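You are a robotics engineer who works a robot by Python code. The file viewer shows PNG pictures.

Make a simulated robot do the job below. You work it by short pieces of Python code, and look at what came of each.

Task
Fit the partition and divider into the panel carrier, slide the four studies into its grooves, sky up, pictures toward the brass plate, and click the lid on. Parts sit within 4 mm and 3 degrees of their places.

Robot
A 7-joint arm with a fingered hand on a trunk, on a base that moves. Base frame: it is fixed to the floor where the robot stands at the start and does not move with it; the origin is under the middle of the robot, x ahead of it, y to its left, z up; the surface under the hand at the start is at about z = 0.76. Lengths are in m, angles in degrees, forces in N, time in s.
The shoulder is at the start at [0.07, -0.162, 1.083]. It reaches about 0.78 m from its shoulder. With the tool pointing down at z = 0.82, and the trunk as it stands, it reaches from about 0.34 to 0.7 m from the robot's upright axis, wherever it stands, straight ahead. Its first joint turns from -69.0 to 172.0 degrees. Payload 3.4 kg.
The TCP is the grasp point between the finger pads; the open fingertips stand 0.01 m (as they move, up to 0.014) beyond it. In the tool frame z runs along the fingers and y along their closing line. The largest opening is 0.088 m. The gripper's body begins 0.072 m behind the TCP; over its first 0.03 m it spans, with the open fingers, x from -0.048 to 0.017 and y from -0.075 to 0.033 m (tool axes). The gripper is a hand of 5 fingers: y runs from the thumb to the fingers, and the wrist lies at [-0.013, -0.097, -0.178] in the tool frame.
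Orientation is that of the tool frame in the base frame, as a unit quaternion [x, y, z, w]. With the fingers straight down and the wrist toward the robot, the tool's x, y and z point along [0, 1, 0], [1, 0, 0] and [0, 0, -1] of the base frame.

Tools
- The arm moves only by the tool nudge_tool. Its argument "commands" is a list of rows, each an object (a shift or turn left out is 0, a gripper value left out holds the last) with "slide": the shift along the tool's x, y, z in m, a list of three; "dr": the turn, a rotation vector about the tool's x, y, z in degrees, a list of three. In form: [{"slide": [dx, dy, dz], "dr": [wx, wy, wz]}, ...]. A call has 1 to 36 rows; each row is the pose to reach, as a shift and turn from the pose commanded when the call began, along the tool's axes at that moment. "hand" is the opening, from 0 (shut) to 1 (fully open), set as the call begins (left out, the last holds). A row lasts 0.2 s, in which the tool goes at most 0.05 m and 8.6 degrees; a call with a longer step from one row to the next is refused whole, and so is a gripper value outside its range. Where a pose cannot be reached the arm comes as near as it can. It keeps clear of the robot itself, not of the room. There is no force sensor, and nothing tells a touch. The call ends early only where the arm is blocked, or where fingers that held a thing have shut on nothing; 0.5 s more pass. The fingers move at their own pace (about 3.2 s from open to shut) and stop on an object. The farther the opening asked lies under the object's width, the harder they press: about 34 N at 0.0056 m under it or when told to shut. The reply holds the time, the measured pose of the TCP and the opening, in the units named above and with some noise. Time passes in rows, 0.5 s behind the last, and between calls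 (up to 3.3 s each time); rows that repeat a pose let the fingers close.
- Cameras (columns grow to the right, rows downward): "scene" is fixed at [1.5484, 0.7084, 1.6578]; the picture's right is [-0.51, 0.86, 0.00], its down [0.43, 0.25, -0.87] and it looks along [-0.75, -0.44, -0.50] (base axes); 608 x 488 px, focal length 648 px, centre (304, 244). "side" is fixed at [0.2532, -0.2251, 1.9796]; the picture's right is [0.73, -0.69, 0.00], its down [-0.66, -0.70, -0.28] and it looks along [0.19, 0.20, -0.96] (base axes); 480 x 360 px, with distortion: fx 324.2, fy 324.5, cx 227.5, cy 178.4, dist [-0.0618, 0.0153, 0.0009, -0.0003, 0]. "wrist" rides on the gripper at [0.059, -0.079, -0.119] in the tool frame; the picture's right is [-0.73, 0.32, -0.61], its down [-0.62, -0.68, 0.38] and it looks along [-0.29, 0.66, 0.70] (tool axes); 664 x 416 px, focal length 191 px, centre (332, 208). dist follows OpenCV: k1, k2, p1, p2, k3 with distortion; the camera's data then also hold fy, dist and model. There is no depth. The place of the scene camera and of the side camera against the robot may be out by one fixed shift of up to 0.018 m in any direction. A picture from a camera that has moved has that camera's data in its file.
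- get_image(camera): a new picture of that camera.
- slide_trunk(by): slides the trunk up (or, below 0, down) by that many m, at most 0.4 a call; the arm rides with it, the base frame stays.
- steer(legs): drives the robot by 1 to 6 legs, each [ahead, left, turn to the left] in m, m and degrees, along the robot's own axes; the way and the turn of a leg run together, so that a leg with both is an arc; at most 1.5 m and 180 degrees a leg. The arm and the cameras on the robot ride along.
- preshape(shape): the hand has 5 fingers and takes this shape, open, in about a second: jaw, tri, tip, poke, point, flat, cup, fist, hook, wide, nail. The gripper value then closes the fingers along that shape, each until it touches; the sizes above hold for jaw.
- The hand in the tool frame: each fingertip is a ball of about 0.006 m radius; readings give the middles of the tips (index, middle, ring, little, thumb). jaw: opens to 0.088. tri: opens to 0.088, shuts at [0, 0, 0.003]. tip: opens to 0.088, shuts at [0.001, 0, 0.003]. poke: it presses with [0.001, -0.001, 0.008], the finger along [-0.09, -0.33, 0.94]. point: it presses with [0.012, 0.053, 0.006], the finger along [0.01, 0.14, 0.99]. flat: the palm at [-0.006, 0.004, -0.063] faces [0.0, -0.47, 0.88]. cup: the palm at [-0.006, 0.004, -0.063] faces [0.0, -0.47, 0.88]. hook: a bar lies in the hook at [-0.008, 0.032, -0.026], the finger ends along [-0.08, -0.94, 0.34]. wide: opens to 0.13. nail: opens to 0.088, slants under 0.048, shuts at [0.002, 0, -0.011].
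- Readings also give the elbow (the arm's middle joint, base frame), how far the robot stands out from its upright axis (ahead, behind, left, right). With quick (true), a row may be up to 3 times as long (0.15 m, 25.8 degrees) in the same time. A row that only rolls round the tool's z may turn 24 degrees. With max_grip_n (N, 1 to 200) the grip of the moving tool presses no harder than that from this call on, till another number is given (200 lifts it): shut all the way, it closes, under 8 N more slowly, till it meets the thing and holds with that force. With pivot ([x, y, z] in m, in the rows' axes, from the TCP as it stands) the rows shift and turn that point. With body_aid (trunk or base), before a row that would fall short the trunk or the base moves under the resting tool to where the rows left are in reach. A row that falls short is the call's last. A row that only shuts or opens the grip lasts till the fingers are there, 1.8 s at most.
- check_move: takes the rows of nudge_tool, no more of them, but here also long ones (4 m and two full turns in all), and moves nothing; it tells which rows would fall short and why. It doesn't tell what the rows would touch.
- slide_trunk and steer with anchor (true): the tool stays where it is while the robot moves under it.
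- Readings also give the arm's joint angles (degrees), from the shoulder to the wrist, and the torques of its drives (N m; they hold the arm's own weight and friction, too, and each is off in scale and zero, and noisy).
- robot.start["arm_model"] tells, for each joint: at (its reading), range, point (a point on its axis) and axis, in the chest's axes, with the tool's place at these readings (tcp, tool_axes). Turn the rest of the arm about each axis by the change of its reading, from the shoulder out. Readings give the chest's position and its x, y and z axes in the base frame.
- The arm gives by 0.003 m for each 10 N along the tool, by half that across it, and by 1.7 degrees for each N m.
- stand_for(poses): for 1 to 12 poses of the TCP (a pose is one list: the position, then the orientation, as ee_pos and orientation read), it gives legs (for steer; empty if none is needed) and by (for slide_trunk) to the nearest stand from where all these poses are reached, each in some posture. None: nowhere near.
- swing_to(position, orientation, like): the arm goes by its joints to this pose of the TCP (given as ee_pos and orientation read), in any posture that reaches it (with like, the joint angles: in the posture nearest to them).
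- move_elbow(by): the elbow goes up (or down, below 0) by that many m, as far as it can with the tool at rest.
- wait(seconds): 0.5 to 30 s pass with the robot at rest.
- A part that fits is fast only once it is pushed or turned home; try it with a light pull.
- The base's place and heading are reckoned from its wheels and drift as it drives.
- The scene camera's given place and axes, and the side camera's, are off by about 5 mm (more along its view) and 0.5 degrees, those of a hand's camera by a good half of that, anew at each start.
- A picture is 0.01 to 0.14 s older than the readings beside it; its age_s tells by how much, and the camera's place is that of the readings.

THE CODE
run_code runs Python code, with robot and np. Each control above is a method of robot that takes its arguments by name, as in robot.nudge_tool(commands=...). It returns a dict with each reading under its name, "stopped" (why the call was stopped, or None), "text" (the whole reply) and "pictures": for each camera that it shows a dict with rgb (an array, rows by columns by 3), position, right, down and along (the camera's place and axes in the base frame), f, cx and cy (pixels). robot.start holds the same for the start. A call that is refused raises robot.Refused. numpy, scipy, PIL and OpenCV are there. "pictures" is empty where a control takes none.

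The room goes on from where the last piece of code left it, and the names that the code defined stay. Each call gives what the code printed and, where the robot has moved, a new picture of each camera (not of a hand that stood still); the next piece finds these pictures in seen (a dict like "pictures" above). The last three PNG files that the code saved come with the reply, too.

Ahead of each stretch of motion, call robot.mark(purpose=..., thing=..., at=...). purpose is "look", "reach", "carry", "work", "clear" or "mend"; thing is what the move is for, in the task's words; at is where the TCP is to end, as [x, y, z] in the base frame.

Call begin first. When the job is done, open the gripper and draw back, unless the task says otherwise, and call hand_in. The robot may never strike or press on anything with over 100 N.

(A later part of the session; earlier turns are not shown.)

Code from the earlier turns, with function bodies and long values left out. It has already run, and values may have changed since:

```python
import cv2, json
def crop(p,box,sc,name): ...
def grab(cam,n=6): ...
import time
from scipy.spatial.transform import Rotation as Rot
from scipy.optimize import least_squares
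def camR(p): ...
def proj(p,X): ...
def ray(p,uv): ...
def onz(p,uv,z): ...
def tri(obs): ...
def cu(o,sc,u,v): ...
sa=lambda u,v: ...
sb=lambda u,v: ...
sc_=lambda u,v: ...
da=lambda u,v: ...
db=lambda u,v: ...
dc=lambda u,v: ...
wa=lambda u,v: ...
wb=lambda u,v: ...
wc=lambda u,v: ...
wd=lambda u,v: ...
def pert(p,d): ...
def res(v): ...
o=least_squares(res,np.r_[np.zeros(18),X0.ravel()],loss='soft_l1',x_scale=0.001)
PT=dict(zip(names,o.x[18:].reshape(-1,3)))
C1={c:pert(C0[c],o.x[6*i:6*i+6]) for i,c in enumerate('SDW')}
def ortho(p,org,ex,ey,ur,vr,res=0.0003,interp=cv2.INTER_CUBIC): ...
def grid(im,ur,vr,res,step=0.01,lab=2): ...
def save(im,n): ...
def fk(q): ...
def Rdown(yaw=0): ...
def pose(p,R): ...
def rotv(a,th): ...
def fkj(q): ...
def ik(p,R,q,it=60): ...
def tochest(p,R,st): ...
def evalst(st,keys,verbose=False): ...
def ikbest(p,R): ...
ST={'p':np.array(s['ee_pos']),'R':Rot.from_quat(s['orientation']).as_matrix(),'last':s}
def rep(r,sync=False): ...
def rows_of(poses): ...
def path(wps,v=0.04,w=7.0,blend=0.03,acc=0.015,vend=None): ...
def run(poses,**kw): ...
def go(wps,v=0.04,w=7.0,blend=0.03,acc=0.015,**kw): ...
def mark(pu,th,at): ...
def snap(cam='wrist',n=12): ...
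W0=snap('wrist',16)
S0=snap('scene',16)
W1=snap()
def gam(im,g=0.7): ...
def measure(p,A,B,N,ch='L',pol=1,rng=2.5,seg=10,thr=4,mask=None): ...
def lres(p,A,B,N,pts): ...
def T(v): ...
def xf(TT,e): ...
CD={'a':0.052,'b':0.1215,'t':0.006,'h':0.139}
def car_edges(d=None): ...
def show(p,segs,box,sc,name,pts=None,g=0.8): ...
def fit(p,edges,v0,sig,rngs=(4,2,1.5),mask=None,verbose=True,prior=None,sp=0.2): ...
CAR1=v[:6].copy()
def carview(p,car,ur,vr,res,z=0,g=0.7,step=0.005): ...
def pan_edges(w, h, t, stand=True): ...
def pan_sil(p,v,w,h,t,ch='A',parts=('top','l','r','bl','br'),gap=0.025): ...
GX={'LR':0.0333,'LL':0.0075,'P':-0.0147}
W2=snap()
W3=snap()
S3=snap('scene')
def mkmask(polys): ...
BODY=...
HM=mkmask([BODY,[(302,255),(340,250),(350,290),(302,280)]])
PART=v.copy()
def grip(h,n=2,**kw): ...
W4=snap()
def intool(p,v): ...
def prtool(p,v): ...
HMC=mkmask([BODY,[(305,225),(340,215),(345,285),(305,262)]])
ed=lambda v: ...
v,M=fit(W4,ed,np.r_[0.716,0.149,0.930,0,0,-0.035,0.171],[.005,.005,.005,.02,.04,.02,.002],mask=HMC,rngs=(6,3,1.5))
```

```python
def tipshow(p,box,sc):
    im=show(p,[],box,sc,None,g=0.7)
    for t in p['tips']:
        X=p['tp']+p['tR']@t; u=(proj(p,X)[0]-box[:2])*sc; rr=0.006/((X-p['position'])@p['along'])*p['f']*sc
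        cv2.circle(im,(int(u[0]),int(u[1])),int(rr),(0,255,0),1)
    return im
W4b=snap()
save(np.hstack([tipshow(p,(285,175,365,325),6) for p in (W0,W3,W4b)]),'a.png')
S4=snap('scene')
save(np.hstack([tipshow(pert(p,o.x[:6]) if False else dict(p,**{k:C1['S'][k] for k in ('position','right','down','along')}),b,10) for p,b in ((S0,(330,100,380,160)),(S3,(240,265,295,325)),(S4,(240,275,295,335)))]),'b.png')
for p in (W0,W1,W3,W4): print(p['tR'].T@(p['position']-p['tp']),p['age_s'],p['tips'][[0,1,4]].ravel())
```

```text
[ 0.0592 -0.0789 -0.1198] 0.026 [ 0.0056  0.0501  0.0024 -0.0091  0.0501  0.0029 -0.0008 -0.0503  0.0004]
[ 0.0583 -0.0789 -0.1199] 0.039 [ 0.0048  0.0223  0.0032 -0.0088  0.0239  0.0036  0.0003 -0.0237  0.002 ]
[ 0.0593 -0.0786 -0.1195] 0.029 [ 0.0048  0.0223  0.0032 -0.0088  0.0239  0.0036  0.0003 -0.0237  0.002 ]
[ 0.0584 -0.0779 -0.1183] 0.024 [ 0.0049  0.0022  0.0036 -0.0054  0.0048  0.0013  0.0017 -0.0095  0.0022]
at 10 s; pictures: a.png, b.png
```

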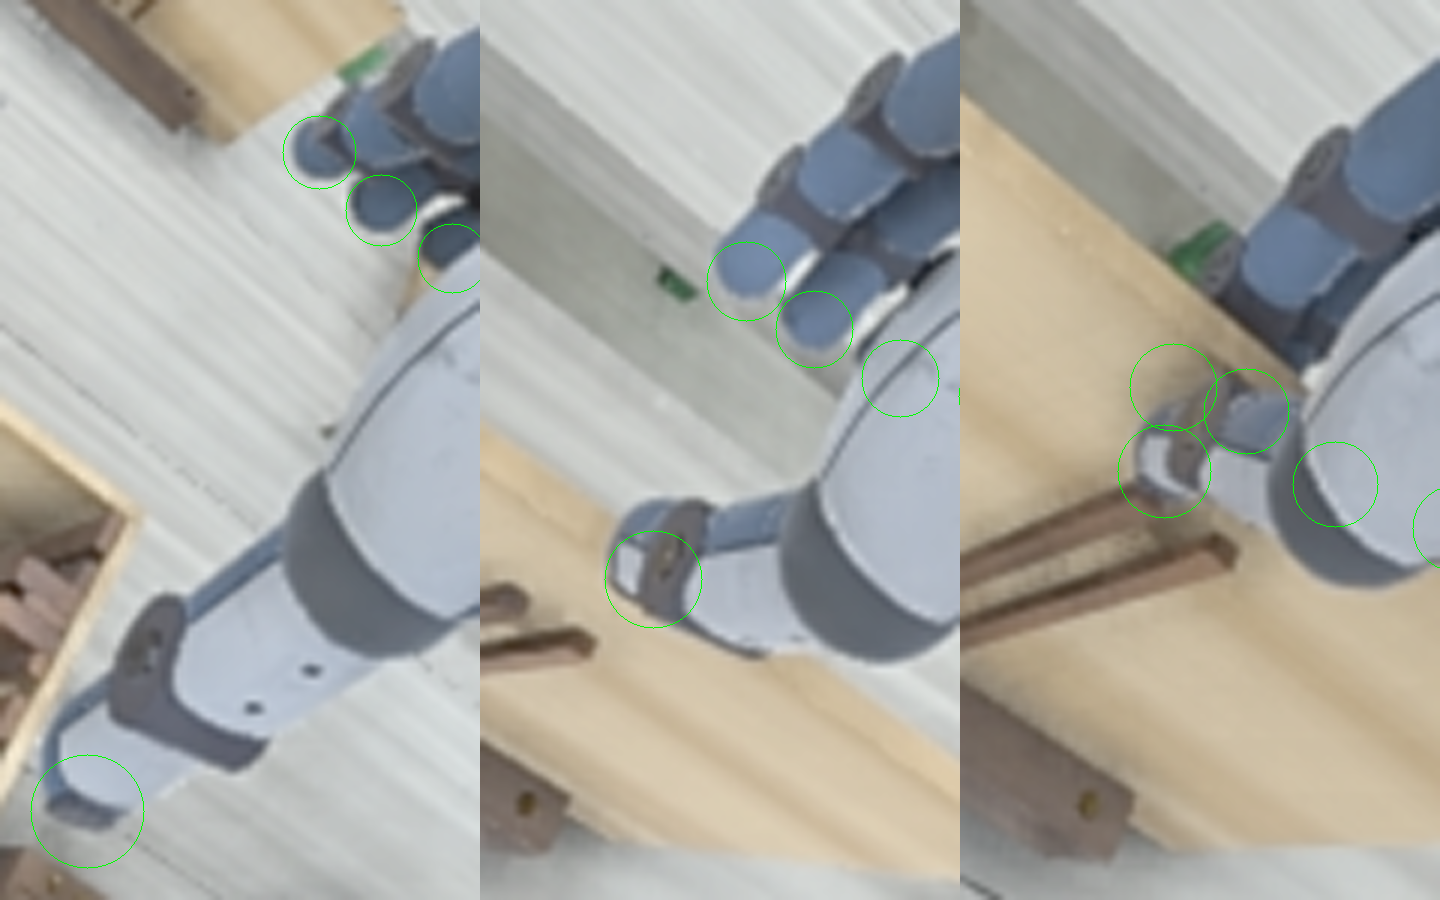

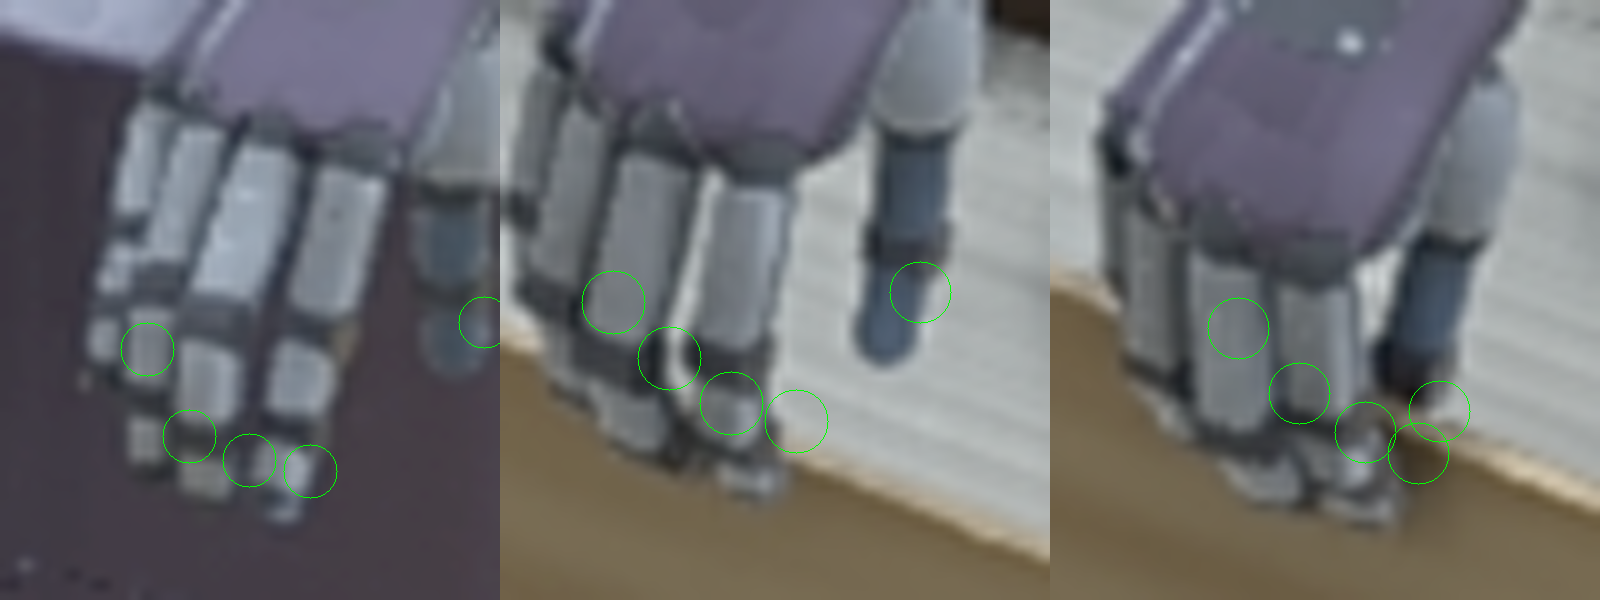

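```python
Ws=[W0,W1,W2,W3,W4]
CT=np.mean([p['tR'].T@(p['position']-p['tp']) for p in Ws],0); CRs=Rot.from_matrix([p['tR'].T@camR(p).T for p in Ws]); CR=CRs.mean().as_matrix()
print(CT,np.degrees((CRs*CRs.mean().inv()).as_rotvec()).round(2))
def toolcam(d): return {'position':CT+d,'right':CR[:,0],'down':CR[:,1],'along':CR[:,2],'f':W0['f'],'cx':332.,'cy':208.}
ob=[([0.0053,0.0497,0.0022],(322,150),.7),([-0.009,0.05,0.003],(382,203),.7),([-0.0004,-0.050,0.0007],(92,778),2.5),
    ([0.0048,0.023,0.0032],(270,264),.8),([-0.0088,0.0237,0.0034],(336,316),.8),([0.0003,-0.0237,0.002],(175,548),2.5)]
def f(d,use):
    r=[(proj(toolcam(d),X)[0]-cu((285,175),6,*uv))/sg for X,uv,sg in ob]
    return np.r_[np.concatenate(r),d/0.008,use*(d[1]+0.0072)/0.001]
for use in (0,1):
    oo=least_squares(f,np.zeros(3),x_scale=0.001,args=(use,)); print(oo.x*1000,oo.fun.round(1))
# scene camera: where the hand appears in the wrist-camera world
Sc=C1['S']
for p,b,uv,k in ((S0,(330,100),(452,345),4),(S3,(240,265),(385,335),4),(S0,(330,100),(283,500),0)):
    X=p['tp']+p['tR']@p['tips'][k]; u=np.array(cu(b,10,*uv)); z=(X-Sc['position'])@Sc['along']
    print('scene offset right,down mm',(u-proj(Sc,X)[0])*z/Sc['f']*1000,' predicted',-camR(Sc)[:2]@Rdown(0)@oo.x*1000)
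```

```text
[ 0.0588 -0.0784 -0.1194] [[-0.14  0.01 -0.01]
 [ 0.   -0.07  0.06]
 [ 0.03  0.04  0.  ]
 [-0.    0.06  0.  ]
 [ 0.11 -0.04 -0.06]]
[ 1.2506 -4.2717 -2.8653] [ 0.5 -0.7 -0.1 -0.4  0.3 -0.4 -0.2  0.7 -0.4  0.4  0.2  0.6  0.2 -0.5 -0.4  0. ]
[ 2.3616 -6.3738 -5.1169] [ 0.5 -0.3 -0.3 -0.2  0.7 -1.3  0.   0.6 -0.5  0.1  0.4  0.1  0.3 -0.8 -0.6  0.8]
scene offset right,down mm [-7.4623  5.1739]  predicted [-5.3563  6.5006]
scene offset right,down mm [-6.6542  8.0252]  predicted [-5.3563  6.5006]
scene offset right,down mm [-5.8542  6.1782]  predicted [-5.3563  6.5006]
at 10 s; pictures: none, as the robot has not moved
```

```python
DEL=np.array([0.0025,-0.0065,-0.0052])
def fixcam(p):
    if 'raw' not in p: p['raw']=(p['position'].copy(),camR(p).T.copy(),p['tp'].copy(),p['tR'].copy())
    cp,cR,tp,tR=p['raw']
    R=Rot.from_matrix([tR,cR@CR.T]).mean().as_matrix(); t=(tp+cp-R@CT)/2
    p['tp'],p['tR']=t,R; p['position']=t+R@(CT+DEL); Rc=R@CR
    p['right'],p['down'],p['along']=Rc[:,0],Rc[:,1],Rc[:,2]
    return p
for p in Ws: fixcam(p)
def wsnap(n=12): return fixcam(snap('wrist',n))
SH=Rdown(0)@DEL
PT={k:v+SH for k,v in PT.items()}
for c in 'SD': C1[c]['position']=C1[c]['position']+SH
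def fsnap(c,n=12):
    p=snap({'S':'scene','D':'side'}[c],n); p.update({k:C1[c][k] for k in ('position','right','down','along')}); return p
CAR=np.r_[np.array([0.3556,0.1643,0.9034])+SH,0,0,np.radians(-2.1)]; print(CAR)
qn=np.radians(ST['last']['joint angles'])
def chain(st,lst,q):
    out=[]
    for p,y in lst:
        q,m,pts=ik(*tochest(p,Rdown(y),st),q,80); out.append((round(m),np.degrees(q).round().astype(int).tolist()))
    return out
lst=[([0.335,0.168,1.10],-2),([0.335,0.168,0.93],-2),([0.31,0.05,1.0],45),([0.282,-0.05,0.98],90),([0.282,-0.05,0.92],90),([0.282,-0.05,1.1],90),([0.314,0.152,1.1],88),([0.314,0.152,0.93],88)]
for st in [(-0.08,0.1,0,0),(-0.12,0.1,0,0),(-0.12,0.16,0,0),(-0.16,0.12,0,0)]:
    print(st)
    for x in chain(st,lst,qn): print('   ',x)
```

```text
[ 0.3491  0.1668  0.9086  0.      0.     -0.0367]
(-0.08, 0.1, 0, 0)
    (15, [150, 8, -114, 108, -73, 66, -88])
    (20, [131, 1, -123, 121, -104, 61, -56])
    (10, [125, 49, -107, 134, -92, 53, -136])
    (-206, [62, 57, -35, 119, -66, 81, -172])
    (-216, [51, 59, -37, 123, -75, 81, -172])
    (-221, [88, 52, -41, 103, -52, 81, -172])
    (-59, [99, 24, -61, 102, -71, 81, -172])
    (-67, [88, 32, -83, 116, -86, 60, -172])
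(-0.12, 0.1, 0, 0)
    (16, [146, 7, -117, 100, -74, 65, -94])
    (20, [127, 4, -123, 113, -104, 61, -65])
    (19, [121, 47, -107, 125, -90, 52, -143])
    (-240, [67, 53, -42, 108, -67, 81, -172])
    (-244, [58, 55, -43, 113, -75, 81, -172])
    (-272, [90, 47, -45, 90, -54, 81, -172])
    (-105, [98, 21, -61, 91, -72, 81, -172])
    (-112, [83, 28, -76, 105, -85, 66, -172])
(-0.12, 0.16, 0, 0)
    (16, [147, 18, -118, 108, -77, 65, -96])
    (19, [127, 15, -125, 122, -110, 62, -66])
    (16, [119, 59, -104, 125, -86, 56, -156])
    (-354, [64, 54, -32, 91, -60, 81, -172])
    (-341, [53, 55, -31, 98, -68, 81, -172])
    (-709, [89, 48, -33, 26, -45, 81, -172])
    (-136, [97, 30, -59, 94, -67, 81, -172])
    (-145, [77, 37, -68, 109, -83, 72, -172])
(-0.16, 0.12, 0, 0)
    (17, [142, 9, -119, 94, -75, 64, -101])
    (20, [123, 8, -123, 108, -106, 61, -74])
    (17, [117, 48, -105, 116, -86, 53, -155])
    (-317, [72, 48, -44, 89, -65, 81, -172])
    (-307, [62, 50, -45, 96, -73, 81, -172])
    (-471, [97, 38, -47, 46, -52, 81, -172])
    (-165, [98, 21, -62, 80, -70, 81, -172])
    (-165, [80, 27, -70, 95, -84, 72, -172])
at 10 s; pictures: none, as the robot has not moved
```

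```python
lst=[([0.335,0.168,1.10],-2),([0.335,0.168,0.93],-2),([0.31,0.05,1.0],-45),([0.282,-0.05,0.98],-90),([0.282,-0.05,0.92],-90),([0.282,-0.05,1.1],-90),([0.314,0.152,1.1],-92),([0.314,0.152,0.93],-92)]
for st in [(-0.12,0.15,0,0),(-0.14,0.25,0,0),(-0.12,0.32,0,0),(-0.08,0.4,0,0),(-0.06,0.48,0,0),(-0.12,0.3,-30,0)]:
    print(st)
    for x in chain(st,lst,qn): print('   ',x)
```

```text
(-0.12, 0.15, 0, 0)
    (16, [147, 16, -118, 107, -77, 65, -96])
    (19, [127, 13, -125, 120, -109, 62, -66])
    (9, [147, 17, -135, 124, -82, 72, -50])
    (-7, [147, 22, -147, 121, -68, 81, -26])
    (1, [136, 23, -146, 123, -77, 79, -17])
    (-82, [165, 15, -147, 109, -52, 81, -49])
    (-107, [156, -20, -147, 76, -25, 81, -51])
    (-4, [132, -13, -139, 91, -48, 81, -21])
(-0.14, 0.25, 0, 0)
    (14, [146, 33, -121, 111, -82, 67, -106])
    (17, [123, 35, -125, 125, -116, 64, -81])
    (4, [146, 38, -139, 125, -94, 77, -62])
    (-87, [148, 39, -147, 117, -82, 81, -39])
    (-59, [137, 42, -147, 119, -90, 81, -31])
    (-149, [165, 30, -147, 106, -66, 81, -58])
    (-88, [155, -5, -147, 88, -38, 81, -52])
    (1, [132, 3, -143, 101, -60, 80, -23])
(-0.12, 0.32, 0, 0)
    (10, [148, 47, -122, 117, -84, 71, -113])
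    (12, [122, 52, -123, 132, -119, 67, -92])
    (-6, [151, 54, -144, 128, -101, 81, -72])
    (-167, [157, 54, -147, 120, -91, 81, -48])
    (-128, [145, 58, -147, 121, -100, 81, -41])
    (-203, [170, 42, -147, 108, -75, 81, -64])
    (-85, [159, 8, -147, 99, -48, 81, -50])
    (1, [134, 16, -145, 112, -69, 80, -21])
(-0.08, 0.4, 0, 0)
    (1, [153, 66, -121, 123, -85, 80, -124])
    (6, [117, 76, -114, 138, -118, 71, -111])
    (-123, [152, 82, -131, 132, -108, 81, -93])
    (-312, [147, 87, -119, 124, -108, 81, -69])
    (-228, [121, 88, -111, 124, -117, 81, -64])
    (-238, [170, 62, -147, 108, -90, 81, -74])
    (-120, [167, 23, -147, 112, -58, 81, -50])
    (-33, [139, 33, -147, 125, -81, 81, -20])
(-0.06, 0.48, 0, 0)
    (-54, [153, 80, -115, 119, -87, 81, -140])
    (10, [85, 93, -80, 134, -112, 68, -132])
    (20, [16, 126, -23, 124, -101, 57, -100])
    (15, [-1, 132, -26, 108, -93, 63, -72])
    (19, [-9, 128, -26, 110, -102, 59, -62])
    (6, [4, 141, -20, 97, -78, 72, -91])
    (-43, [-5, 147, 9, 114, -65, 81, -59])
    (5, [-28, 142, 10, 128, -88, 74, -30])
(-0.12, 0.3, -30, 0)
    (24, [136, 10, -108, 96, -76, 57, -122])
    (28, [116, 9, -114, 109, -111, 53, -96])
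    (17, [135, 12, -126, 108, -91, 64, -75])
    (5, [134, 10, -139, 96, -77, 76, -54])
    (7, [126, 10, -138, 98, -85, 74, -46])
    (-3, [147, 6, -142, 85, -62, 81, -73])
    (-51, [154, -23, -140, 69, -35, 81, -67])
    (1, [130, -21, -131, 84, -61, 80, -38])
at 10 s; pictures: none, as the robot has not moved
```

```python
def Rg(yaw,pitch=0): return Rdown(yaw)@Rot.from_euler('y',pitch,degrees=True).as_matrix()
print(Rg(-90,30))
def chainR(st,lst,q,it=40):
    ms=[];qs=[]
    for p,R in lst:
        q,m,pts=ik(*tochest(p,R,st),q,it); ms.append(round(m)); qs.append(np.degrees(q).round())
    return ms,qs
import itertools
t0=time.time();out=[]
for yw,pt in [(-90,0),(-90,20),(90,0)]:
    res_=[]
    lst=[([0.335,0.168,1.10],Rg(-2)),([0.335,0.168,0.93],Rg(-2)),([0.282,-0.05,0.92],Rg(yw,pt)),([0.282,-0.05,1.05],Rg(yw,pt)),([0.314,0.152,1.1],Rg(yw-2,pt)),([0.314,0.152,0.93],Rg(yw-2,pt))]
    for st in itertools.product((-0.02,-0.08,-0.14),(0.05,0.15,0.25,0.35) if yw<0 else (-0.3,-0.2,-0.1,0),(-30,0) if yw<0 else (0,30),(0,0.15,0.3)):
        ms,qs=chainR(st,lst,qn,30); res_.append((min(ms),st,ms))
    res_.sort(reverse=True); print(yw,pt)
    for x in res_[:4]+[x for x in res_ if x[1][2]==0][:4]: print('   ',x)
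print(time.time()-t0)
```

```text
[[ 0.866  0.     0.5  ]
 [ 0.    -1.     0.   ]
 [ 0.5    0.    -0.866]]
-90 0
    (5, (-0.08, 0.35, -30, 0.15), [25, 21, 7, 6, 6, 5])
    (4, (-0.02, 0.35, -30, 0.15), [11, 14, 4, 4, 9, 8])
    (2, (-0.08, 0.35, -30, 0.3), [23, 2, 10, 7, 6, 2])
    (1, (-0.08, 0.15, 0, 0.3), [12, 8, 3, 1, 4, 1])
    (1, (-0.08, 0.15, 0, 0.3), [12, 8, 3, 1, 4, 1])
    (1, (-0.08, 0.15, 0, 0.15), [16, 10, 1, 1, 1, 4])
    (0, (-0.14, 0.25, 0, 0.3), [14, 1, 7, 0, 4, 4])
    (-4, (-0.02, 0.15, 0, 0.3), [8, 1, 1, -4, 7, 2])
-90 20
    (6, (-0.08, 0.35, -30, 0.15), [25, 21, 6, 7, 12, 6])
    (6, (-0.08, 0.35, -30, 0), [23, 25, 7, 7, 6, 12])
    (6, (-0.14, 0.35, -30, 0.15), [29, 29, 10, 10, 10, 6])
    (5, (-0.14, 0.35, -30, 0), [23, 30, 10, 9, 5, 10])
    (0, (-0.14, 0.15, 0, 0.15), [20, 15, 0, 0, 4, 3])
    (-2, (-0.14, 0.15, 0, 0.3), [15, 11, 1, 0, 3, -2])
    (-12, (-0.14, 0.35, 0, 0.3), [19, -12, 8, 1, 1, 3])
    (-14, (-0.14, 0.25, 0, 0.3), [14, 1, 4, -14, 4, 2])
90 0
    (9, (-0.08, -0.1, 30, 0.3), [11, 9, 14, 12, 27, 28])
    (7, (-0.08, -0.2, 30, 0.15), [7, 7, 18, 11, 10, 19])
    (1, (-0.02, 0, 0, 0.3), [1, 3, 13, 6, 26, 22])
    (1, (-0.02, -0.1, 30, 0.3), [10, 5, 6, 1, 26, 16])
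    (1, (-0.02, 0, 0, 0.3), [1, 3, 13, 6, 26, 22])
    (-48, (-0.08, 0, 0, 0.3), [6, 8, 3, -48, 5, 3])
    (-59, (-0.08, -0.1, 0, 0), [-49, -55, -47, -39, -59, -30])
    (-70, (-0.08, -0.1, 0, 0.15), [-53, -70, 8, 0, 0, -31])
10.702664136886597
at 10 s; pictures: none, as the robot has not moved
```

```python
res_=[]
lst=[([0.335,0.168,1.10],Rg(-2)),([0.335,0.168,0.93],Rg(-2)),([0.282,-0.05,0.92],Rg(90)),([0.282,-0.05,1.08],Rg(90)),([0.314,0.152,1.09],Rg(88)),([0.314,0.152,0.93],Rg(88))]
for st in itertools.product((-0.02,-0.07,-0.12,-0.17),(-0.25,-0.18,-0.11,-0.04,0.03),(15,30,45),(0.08,0.16,0.24)):
    ms,qs=chainR(st,lst,qn,30); res_.append((min(ms),st,ms))
res_.sort(reverse=True)
for x in res_[:12]: print(x)
st=res_[0][1]
for q in chainR(st,lst,qn,80)[1]: print(q)
```

```text
(8, (-0.07, -0.18, 30, 0.24), [9, 8, 17, 8, 22, 26])
(7, (-0.07, -0.18, 30, 0.08), [7, 9, 8, 10, 10, 22])
(7, (-0.07, -0.25, 45, 0.24), [7, 9, 13, 8, 24, 29])
(6, (-0.07, -0.18, 30, 0.16), [9, 8, 15, 6, 16, 26])
(6, (-0.07, -0.25, 45, 0.16), [6, 8, 15, 6, 19, 28])
(6, (-0.12, -0.18, 45, 0.24), [10, 11, 20, 6, 15, 25])
(5, (-0.12, -0.25, 45, 0.16), [6, 9, 24, 13, 5, 9])
(4, (-0.07, -0.11, 15, 0.24), [5, 4, 20, 11, 15, 21])
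(4, (-0.12, -0.25, 45, 0.24), [8, 12, 22, 17, 8, 4])
(3, (-0.07, -0.11, 15, 0.16), [6, 4, 18, 3, 9, 20])
(3, (-0.07, -0.25, 45, 0.08), [3, 7, 8, 10, 13, 25])
(3, (-0.12, -0.18, 45, 0.16), [9, 10, 17, 3, 10, 21])
[ 111.  -13. -128.   79.  -94.   72.  -56.]
[  79.  -14. -125.   61. -120.   73.  -56.]
[  62.   50. -106.  118. -146.   34. -149.]
[  96.   55. -113.  136. -121.   41. -147.]
[  98.   17. -112.   96. -103.   36. -150.]
[  78.   11. -118.   80. -121.   24. -146.]
at 10 s; pictures: none, as the robot has not moved
```

```python
mark('carry','partition',[0.335,0.167,0.93])
p=ST['p']
r=go([([p[0],p[1],0.99],None),([0.51,0.167,1.095],Rdown(-2.0))],v=0.035,acc=0.007,blend=0.03)
W5=wsnap()
ed=lambda v:pan_sil(W5,v,0.240,v[6],0.006,'Y',parts=('top','l','r','b'))
v,M=fit(W5,ed,np.r_[W5['tp']+[-0.002,0,0.013],0,0.02,-0.04,0.172],[.005,.005,.005,.02,.06,.04,.002],mask=HMC,rngs=(8,4,1.5)); prtool(W5,v)
show(W5,[xf(T(v),e) for e in ed(v).values()],(140,100,440,350),4,'a.png',np.vstack(list(M.values())));print(r['fingertips'])
```

```text
t 13.1 stop None pos [0.5092 0.1666 1.0941] err [-0.8 -0.4 -0.9] rerr [-0.16  0.16 -0.11] w 0.0004
   q [143.1, 4.0, -110.7, 99.2, -76.2, 70.2, -88.9] tq [9.8, 3.61, 3.29, -3.93, -0.58, -0.01, 0.06] base [0.0727, 0.068, -0.3] chest [0.0714, 0.0686, 1.0846]
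  b n1 -0.00/0.00
  pos [0.5077 0.1664 1.107 ] rot [ 0.    0.93 -2.33] extra [0.172] sd [4.53 5.   4.97] [1.15 1.7  2.23] [2.]
  in hand (x fwd,y left,z up) mm [-1.86 -0.11 13.04] deg [ 0.16  0.84 -0.25]
[[0.0056, 0.0065, 0.0043], [-0.007, 0.0026, 0.0025], [-0.0228, 0.0005, 0.001], [-0.035, -0.0003, -0.0111], [0.0034, -0.0067, 0.0007]]
at 13 s; pictures: scene, wrist, side, a.png
```

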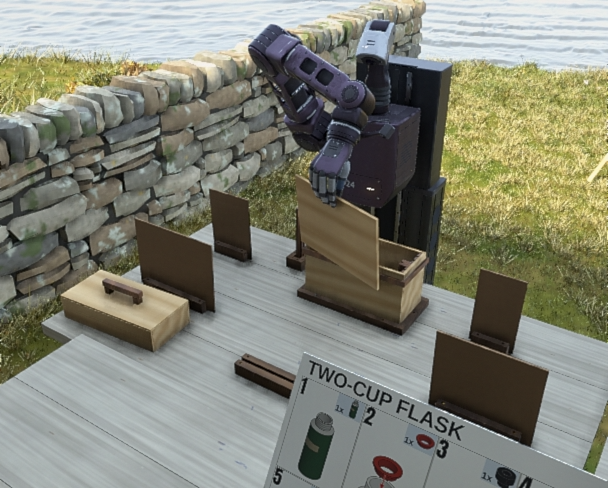

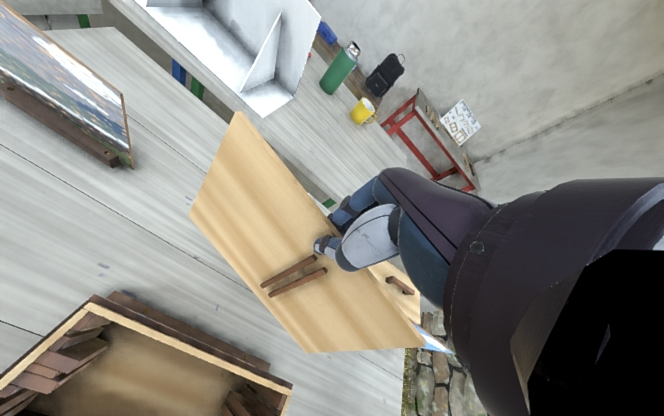

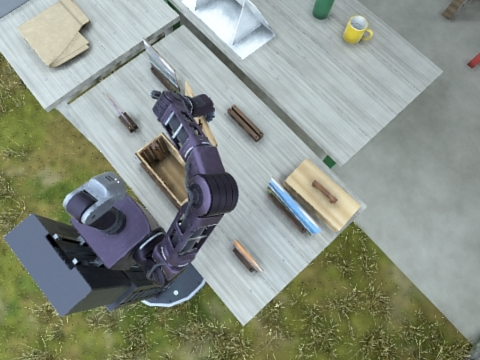

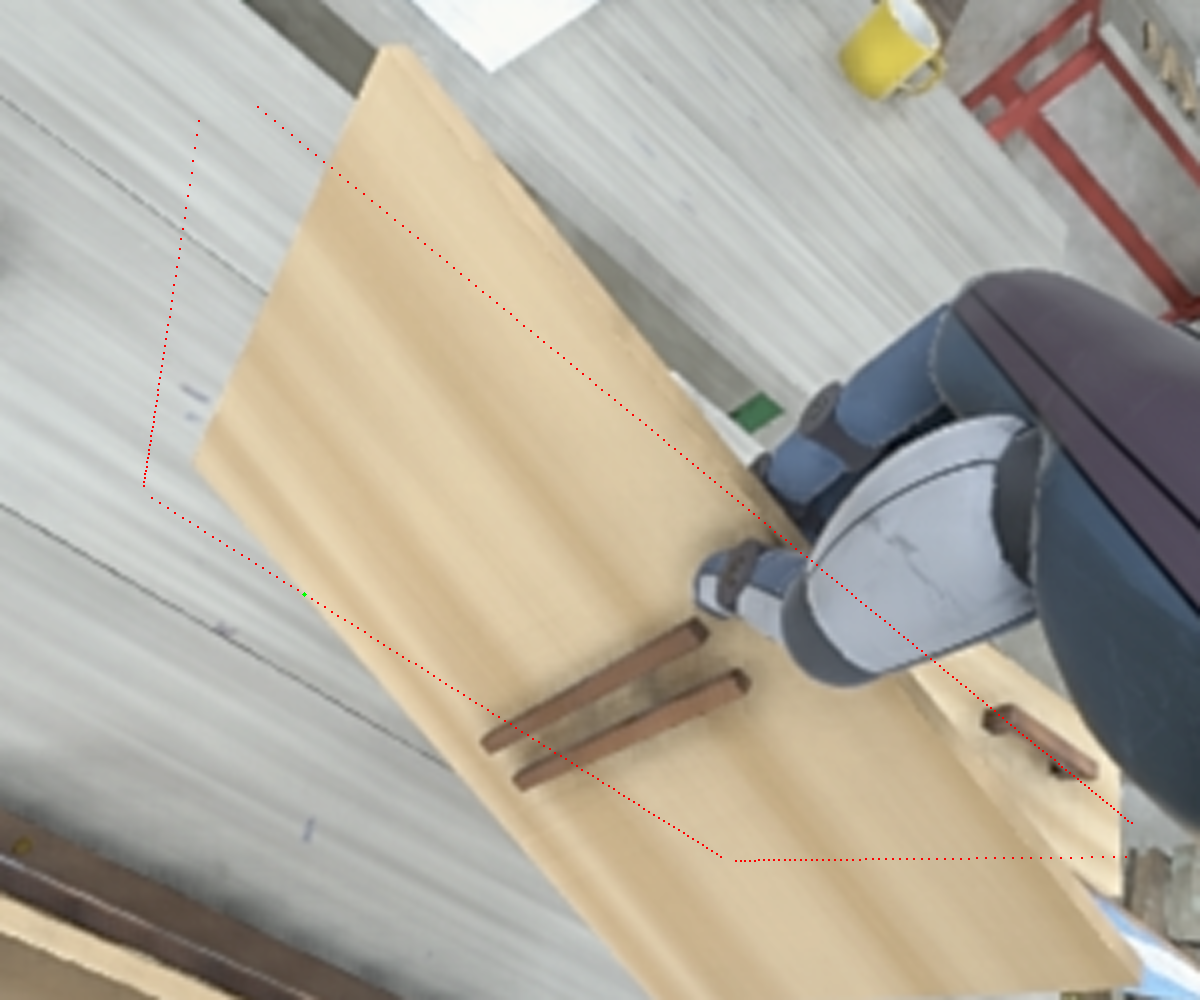

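```python
def pnp(p,X,uv,v0):
    X=np.array(X,float)
    o=least_squares(lambda v:(proj(p,X@T(v)[1].T+v[:3])-uv).ravel(),np.array(v0[:6]),x_scale=0.01); print('  pnp rms',np.sqrt(np.mean(o.fun**2)).round(2)); return o.x
def corners(w,h,t): return [(-t/2,w/2,0),(-t/2,w/2,-h),(-t/2,-w/2,-h),(-t/2,-w/2,0)]
v=pnp(W5,corners(0.24,0.172,0.006),np.array([(236,112),(189,215),(306,353),(425,346)]),v)
v,M=fit(W5,ed,np.r_[v,0.172],[.005,.005,.005,.04,.06,.04,.003],mask=HMC,rngs=(4,1.5)); prtool(W5,v); V5=v
show(W5,[xf(T(v),e) for e in ed(v).values()],(170,100,440,370),4,'a.png',np.vstack(list(M.values())));
S5=fsnap('S');crop(S5,(280,130,400,300),7,'b.png')
```

```text
pnp rms 0.16
  top n14 -0.03/0.22; l n10 -0.03/0.14; r n11 -0.00/0.10; b n17 0.02/0.09
  pos [0.5128 0.1683 1.1067] rot [ -0.98   8.79 -19.2 ] extra [0.1721] sd [0.11 0.17 0.12] [0.07 0.07 0.06] [0.41]
  in hand (x fwd,y left,z up) mm [ 3.14  1.97 12.75] deg [ -0.96   8.7  -17.11]
at 13 s; pictures: a.png, b.png
```

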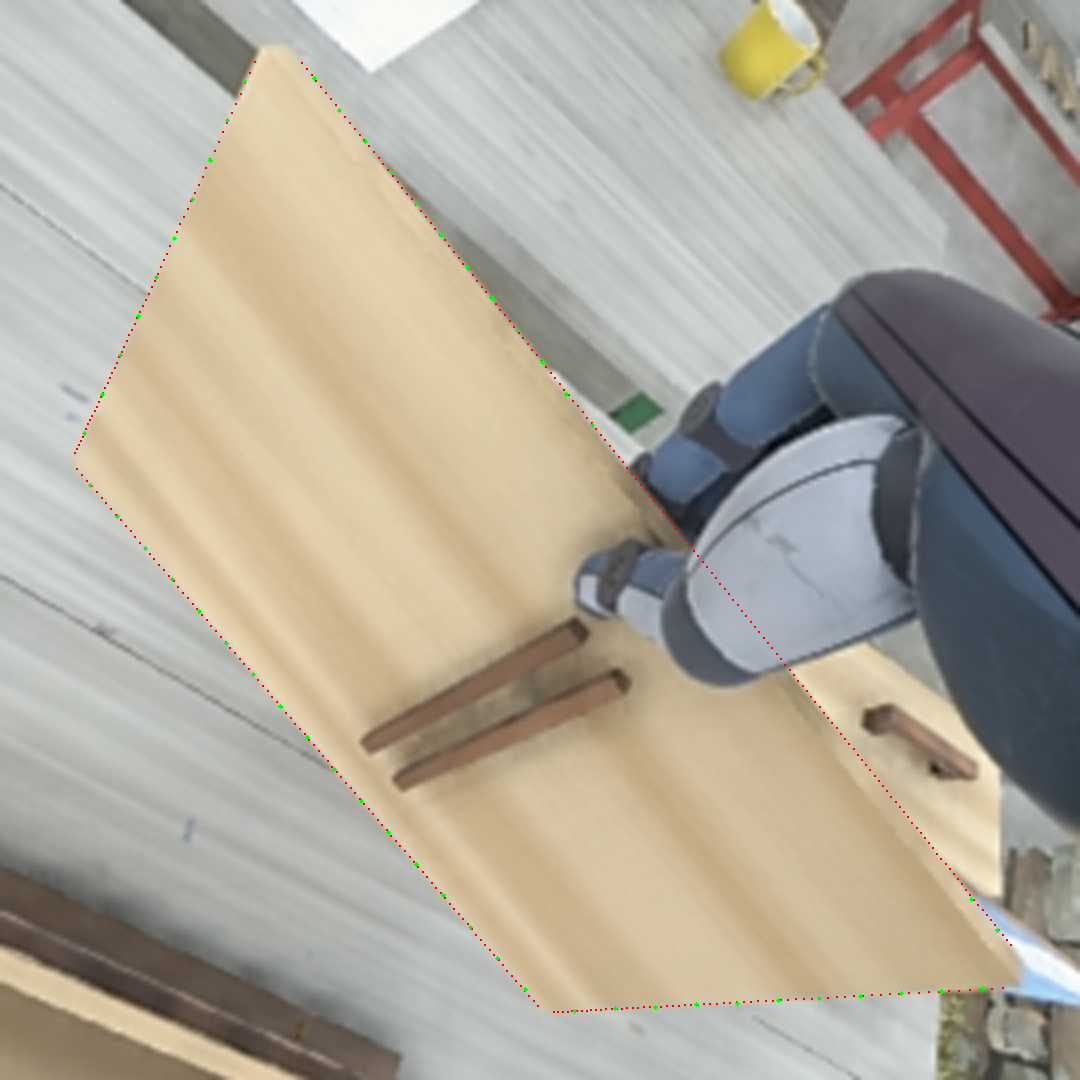

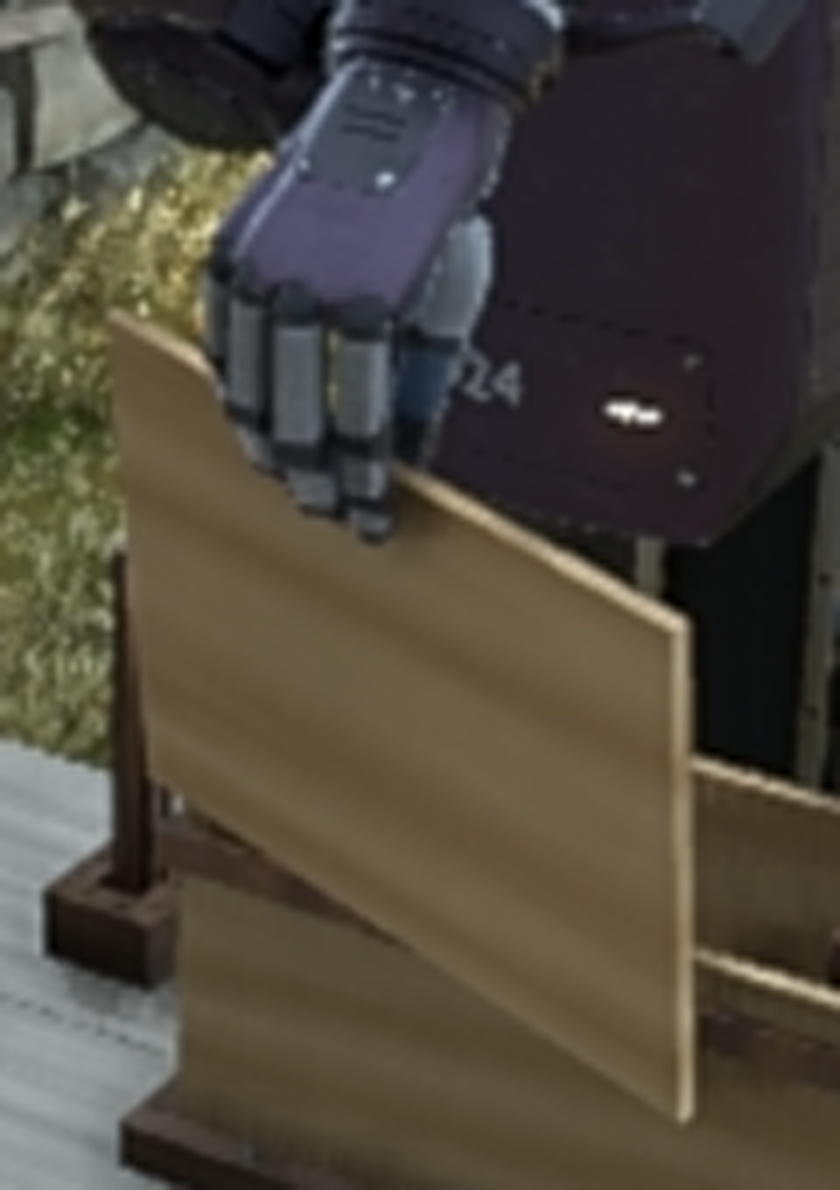

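```python
def target(car,x,y,zb,h,rot=(0,0,0)):
    """panel pose (top centre frame) with its bottom centre at (x,y,zb) in the carrier frame"""
    t,R=T(car); Rr=R@Rot.from_rotvec(np.radians(rot)).as_matrix()
    return t+R@np.array([x,y,zb])+Rr[:,2]*h,Rr
def toolfor(vp,tg,base=None):
    t,R=T(vp); p0,R0=base or (ST['p'],ST['R']); D=tg[1]@R.T
    return tg[0]+D@(p0-t),D@R0
def rel(vp,car,w,h):
    t,R=T(car); tp,Rp=T(vp); Rr=R.T@Rp; tr=R.T@(tp-t)
    print('  in carrier mm: bl',((tr+Rr@[0,w/2,-h])*1000).round(2),'br',((tr+Rr@[0,-w/2,-h])*1000).round(2),'top',(tr*1000).round(2),'deg',np.degrees(Rot.from_matrix(Rr).as_rotvec()).round(2))
a=toolfor(V5,target(CAR,GX['P'],0,0.02,0.172)); b=toolfor(V5,target(CAR,GX['P'],0,-0.139,0.172)); print(a[0],b[0])
for bx in (-0.06,-0.09,-0.12): print(bx,chainR((bx,0.068,0,0),[a,b],qn,80))
```

```text
[0.3339 0.1657 1.0887] [0.3339 0.1657 0.9297]
-0.06 ([20, 15], [array([ 147.,   11., -108.,  119.,  -90.,   61.,  -84.]), array([ 130.,   -1., -121.,  129., -123.,   63.,  -52.])])
-0.09 ([22, 19], [array([ 144.,   11., -110.,  114.,  -91.,   59.,  -89.]), array([ 126.,    3., -121.,  124., -124.,   62.,  -59.])])
-0.12 ([22, 21], [array([ 141.,   11., -111.,  108.,  -92.,   59.,  -93.]), array([ 123.,    5., -121.,  118., -124.,   60.,  -66.])])
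at 13 s; pictures: none, as the robot has not moved
```

```python
def v_from_tool(p,v,tp,tR):
    t,R=intool(p,v); return np.r_[tp+tR@t,Rot.from_matrix(tR@R).as_rotvec(),v[6:]]
mark('carry','partition',[0.334,0.166,0.93])
r=rep(robot.steer(legs=[[-0.15,0,0]]),sync=True)
vp=v_from_tool(W5,V5,ST['p'],ST['R'])
r=go([toolfor(vp,target(CAR,GX['P'],0,0.018,0.172))],v=0.02,w=4,acc=0.006)
W6=wsnap()
def panmask(p,v,w,h,t,grow=4):
    tt,R=T(v); X=np.array([[a*t/2,b*w/2,-c*h] for a in(-1,1) for b in(-1,1) for c in(0,1)])@R.T+tt
    m=np.zeros(p['rgb'].shape[:2],np.uint8); cv2.fillConvexPoly(m,cv2.convexHull(proj(p,X).astype(np.int32)),1)
    return cv2.dilate(m,np.ones((2*grow+1,)*2,np.uint8))
vp=v_from_tool(W5,V5,W6['tp'],W6['tR'])
ed=lambda v:pan_sil(W6,v,0.240,0.172,0.006,'A',parts=('top','l','r','b'))
show(W6,[xf(T(vp),e) for e in ed(vp).values()]+[xf(T(CAR),e) for e in car_edges().values()],(130,90,440,400),4,'a.png');
```

```text
t 15.1 stop None pos [0.362  0.1659 1.0956] err [-148.    -1.1    0.6] rerr [-0.16  0.16 -0.11] w 0.0001
   q [143.1, 4.0, -110.7, 99.1, -76.2, 70.2, -88.9] tq [9.47, 3.53, 3.13, -3.97, -0.52, -0.03, 0.01] base [-0.0789, 0.0681, -0.1] chest [-0.0766, 0.07, 1.0832]
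t 17.3 stop None pos [0.3329 0.1645 1.087 ] err [-0.9054 -0.5591  1.4637] rerr [-0.06 -0.01 -0.05] w 0.0
   q [145.1, 10.7, -109.2, 116.6, -91.2, 60.0, -85.9] tq [8.45, 2.42, 3.26, -3.94, -0.56, 0.05, 0.02] base [-0.079, 0.0681, -0.1] chest [-0.0771, 0.0697, 1.0832]
at 17 s; pictures: scene, wrist, side, a.png
```

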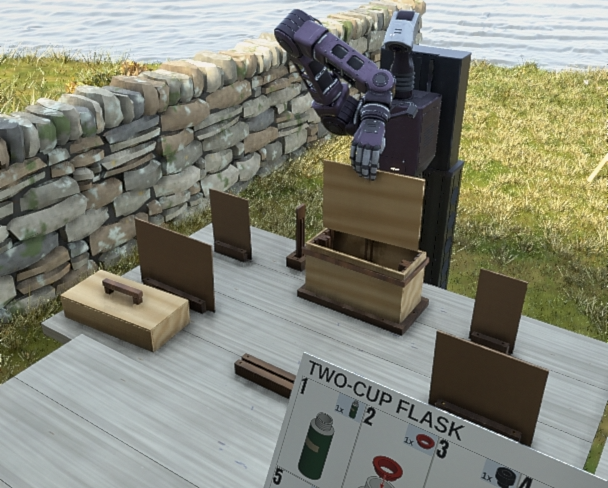

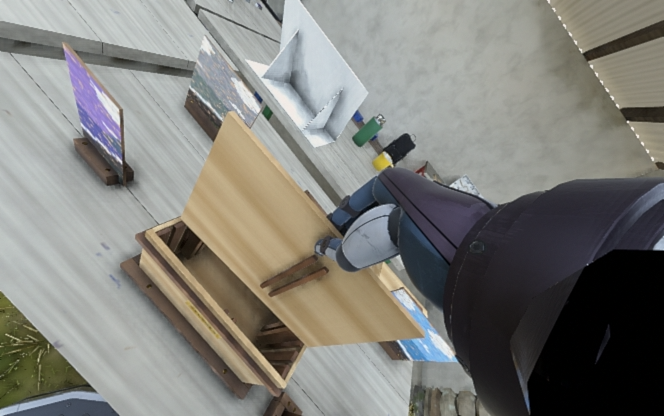

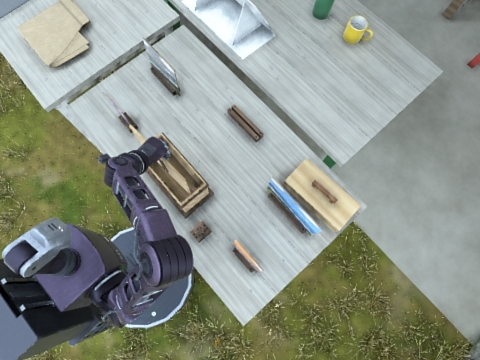

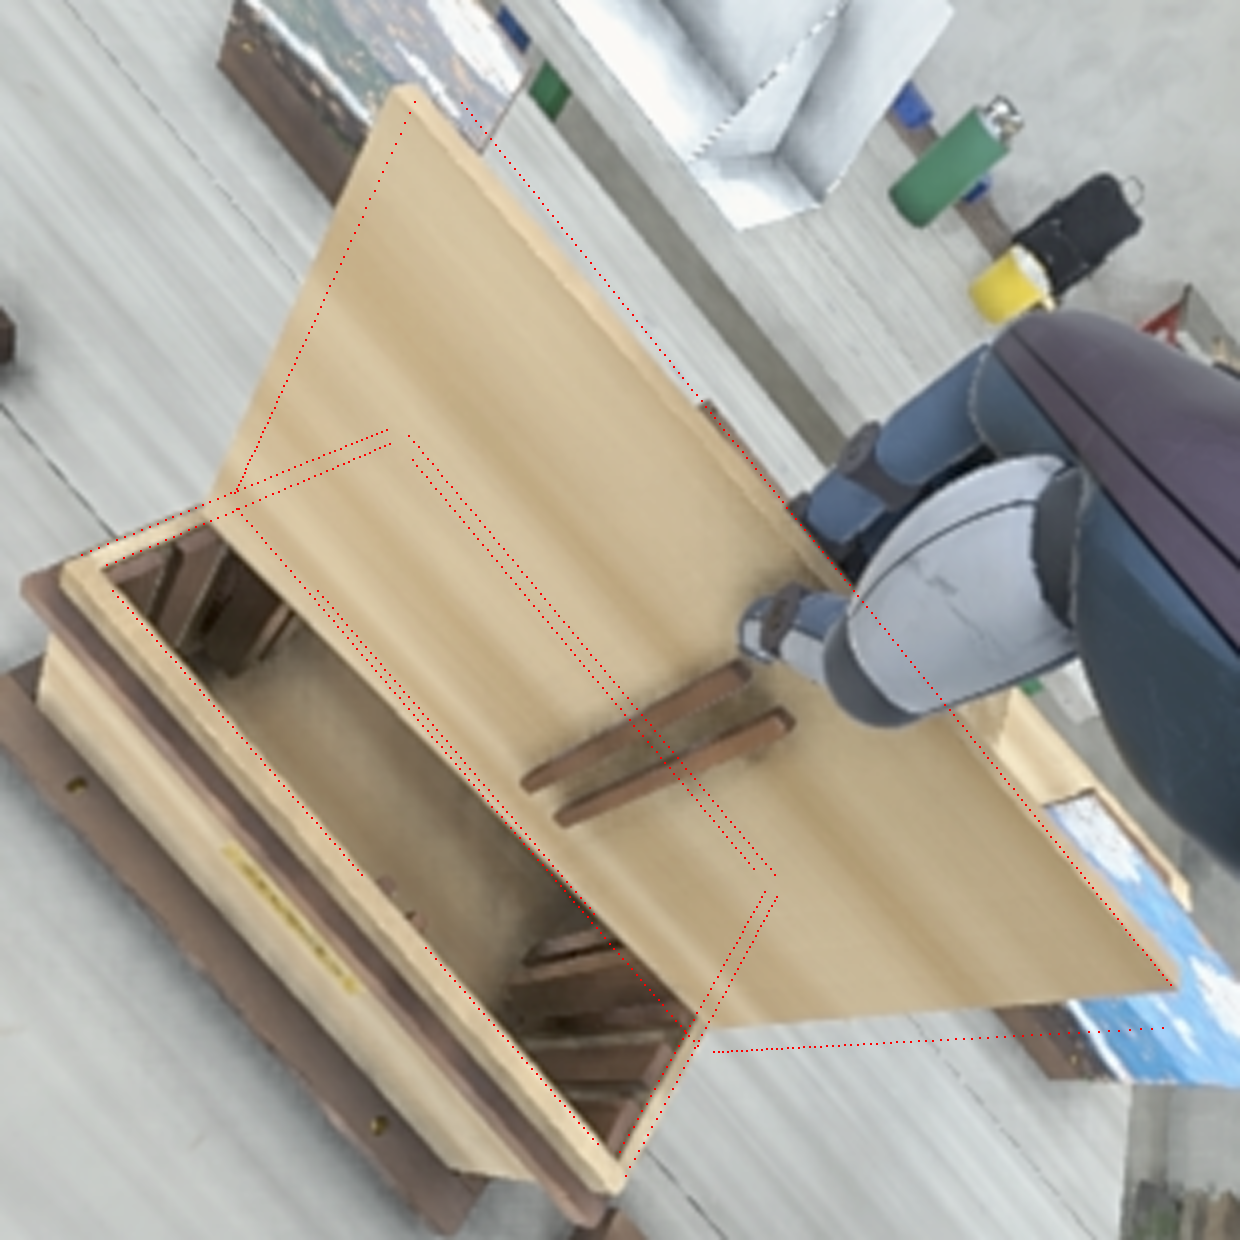

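```python
CD.update(a=0.0520,b=0.1214,t=0.0062)
def fitpan(p,v0,w,h,t,ch='A',rngs=(10,5,2,1.5),mask=HMC,parts=('top','l','r','b'),verbose=True):
    ed=lambda v:pan_sil(p,v,w,h,t,ch,parts=parts)
    v,M=fit(p,ed,v0[:6],[.005,.005,.005,.04,.06,.06],mask=mask,rngs=rngs,verbose=verbose)
    return v,M,[xf(T(v),e) for e in ed(v).values()]
def fitcar(p,v0,mask,rngs=(3,1.5),drop=('far_floor',),verbose=True):
    ed=lambda v:{k:e for k,e in car_edges().items() if k not in drop}
    v,M=fit(p,ed,v0,[.005,.005,.003,.002,.002,.02],mask=mask,rngs=rngs,prior=np.r_[v0[:3],0,0,v0[5]],verbose=verbose)
    return v,M,[xf(T(v),e) for e in ed(v).values()]
v=pnp(W6,corners(0.24,0.172,0.006),np.array([cu((130,90),4,*x) for x in [(395,92),(203,517),(712,1033),(1177,988)]]),vp)
V6,M,E=fitpan(W6,v,0.24,0.172,0.006,rngs=(3,1.5)); prtool(W6,V6)
C6,M2,E2=fitcar(W6,CAR,panmask(W6,V6,0.24,0.172,0.006)|HMC); rel(V6,C6,0.24,0.172)
show(W6,E+E2,(120,190,330,410),6,'a.png',np.vstack(list(M.values())+list(M2.values())))
W7=wsnap(); V7,M,E=fitpan(W7,V6,0.24,0.172,0.006); prtool(W7,V7)
```

```text
pnp rms 0.1
  top n15 0.01/0.34; l n10 -0.11/0.18; r n11 -0.09/0.26; b n17 0.05/0.08
  pos [0.3336 0.1654 1.0985] rot [0.43 0.35 1.82] extra [] sd [0.09 0.18 0.09] [0.06 0.03 0.06] []
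  in hand (x fwd,y left,z up) mm [ 3.05  1.22 12.56] deg [ -0.11   9.03 -13.23]
  near_in1 n6 -0.06/0.07; near_in2 n9 0.02/0.12; l_in n1 0.12/0.00; r_in n2 0.27/0.06; l_out n2 -0.05/0.04; r_out n3 -0.14/0.02
  pos [0.3499 0.1665 0.9094] rot [ 0.01  0.   -2.13] extra [] sd [0.09 0.14 0.26] [0.11 0.11 0.06] []
  in carrier mm: bl [-25.65 119.27  18.07] br [  -9.11 -120.15   16.27] top [-16.28  -1.66 189.16] deg [0.42 0.35 3.95]
  top n15 0.01/0.33; l n10 -0.11/0.18; r n11 -0.10/0.26; b n17 0.05/0.08
  pos [0.3336 0.1654 1.0985] rot [0.43 0.35 1.82] extra [] sd [0.09 0.18 0.09] [0.06 0.03 0.06] []
  in hand (x fwd,y left,z up) mm [ 3.05  1.22 12.56] deg [ -0.11   9.03 -13.23]
at 17 s; pictures: a.png
```

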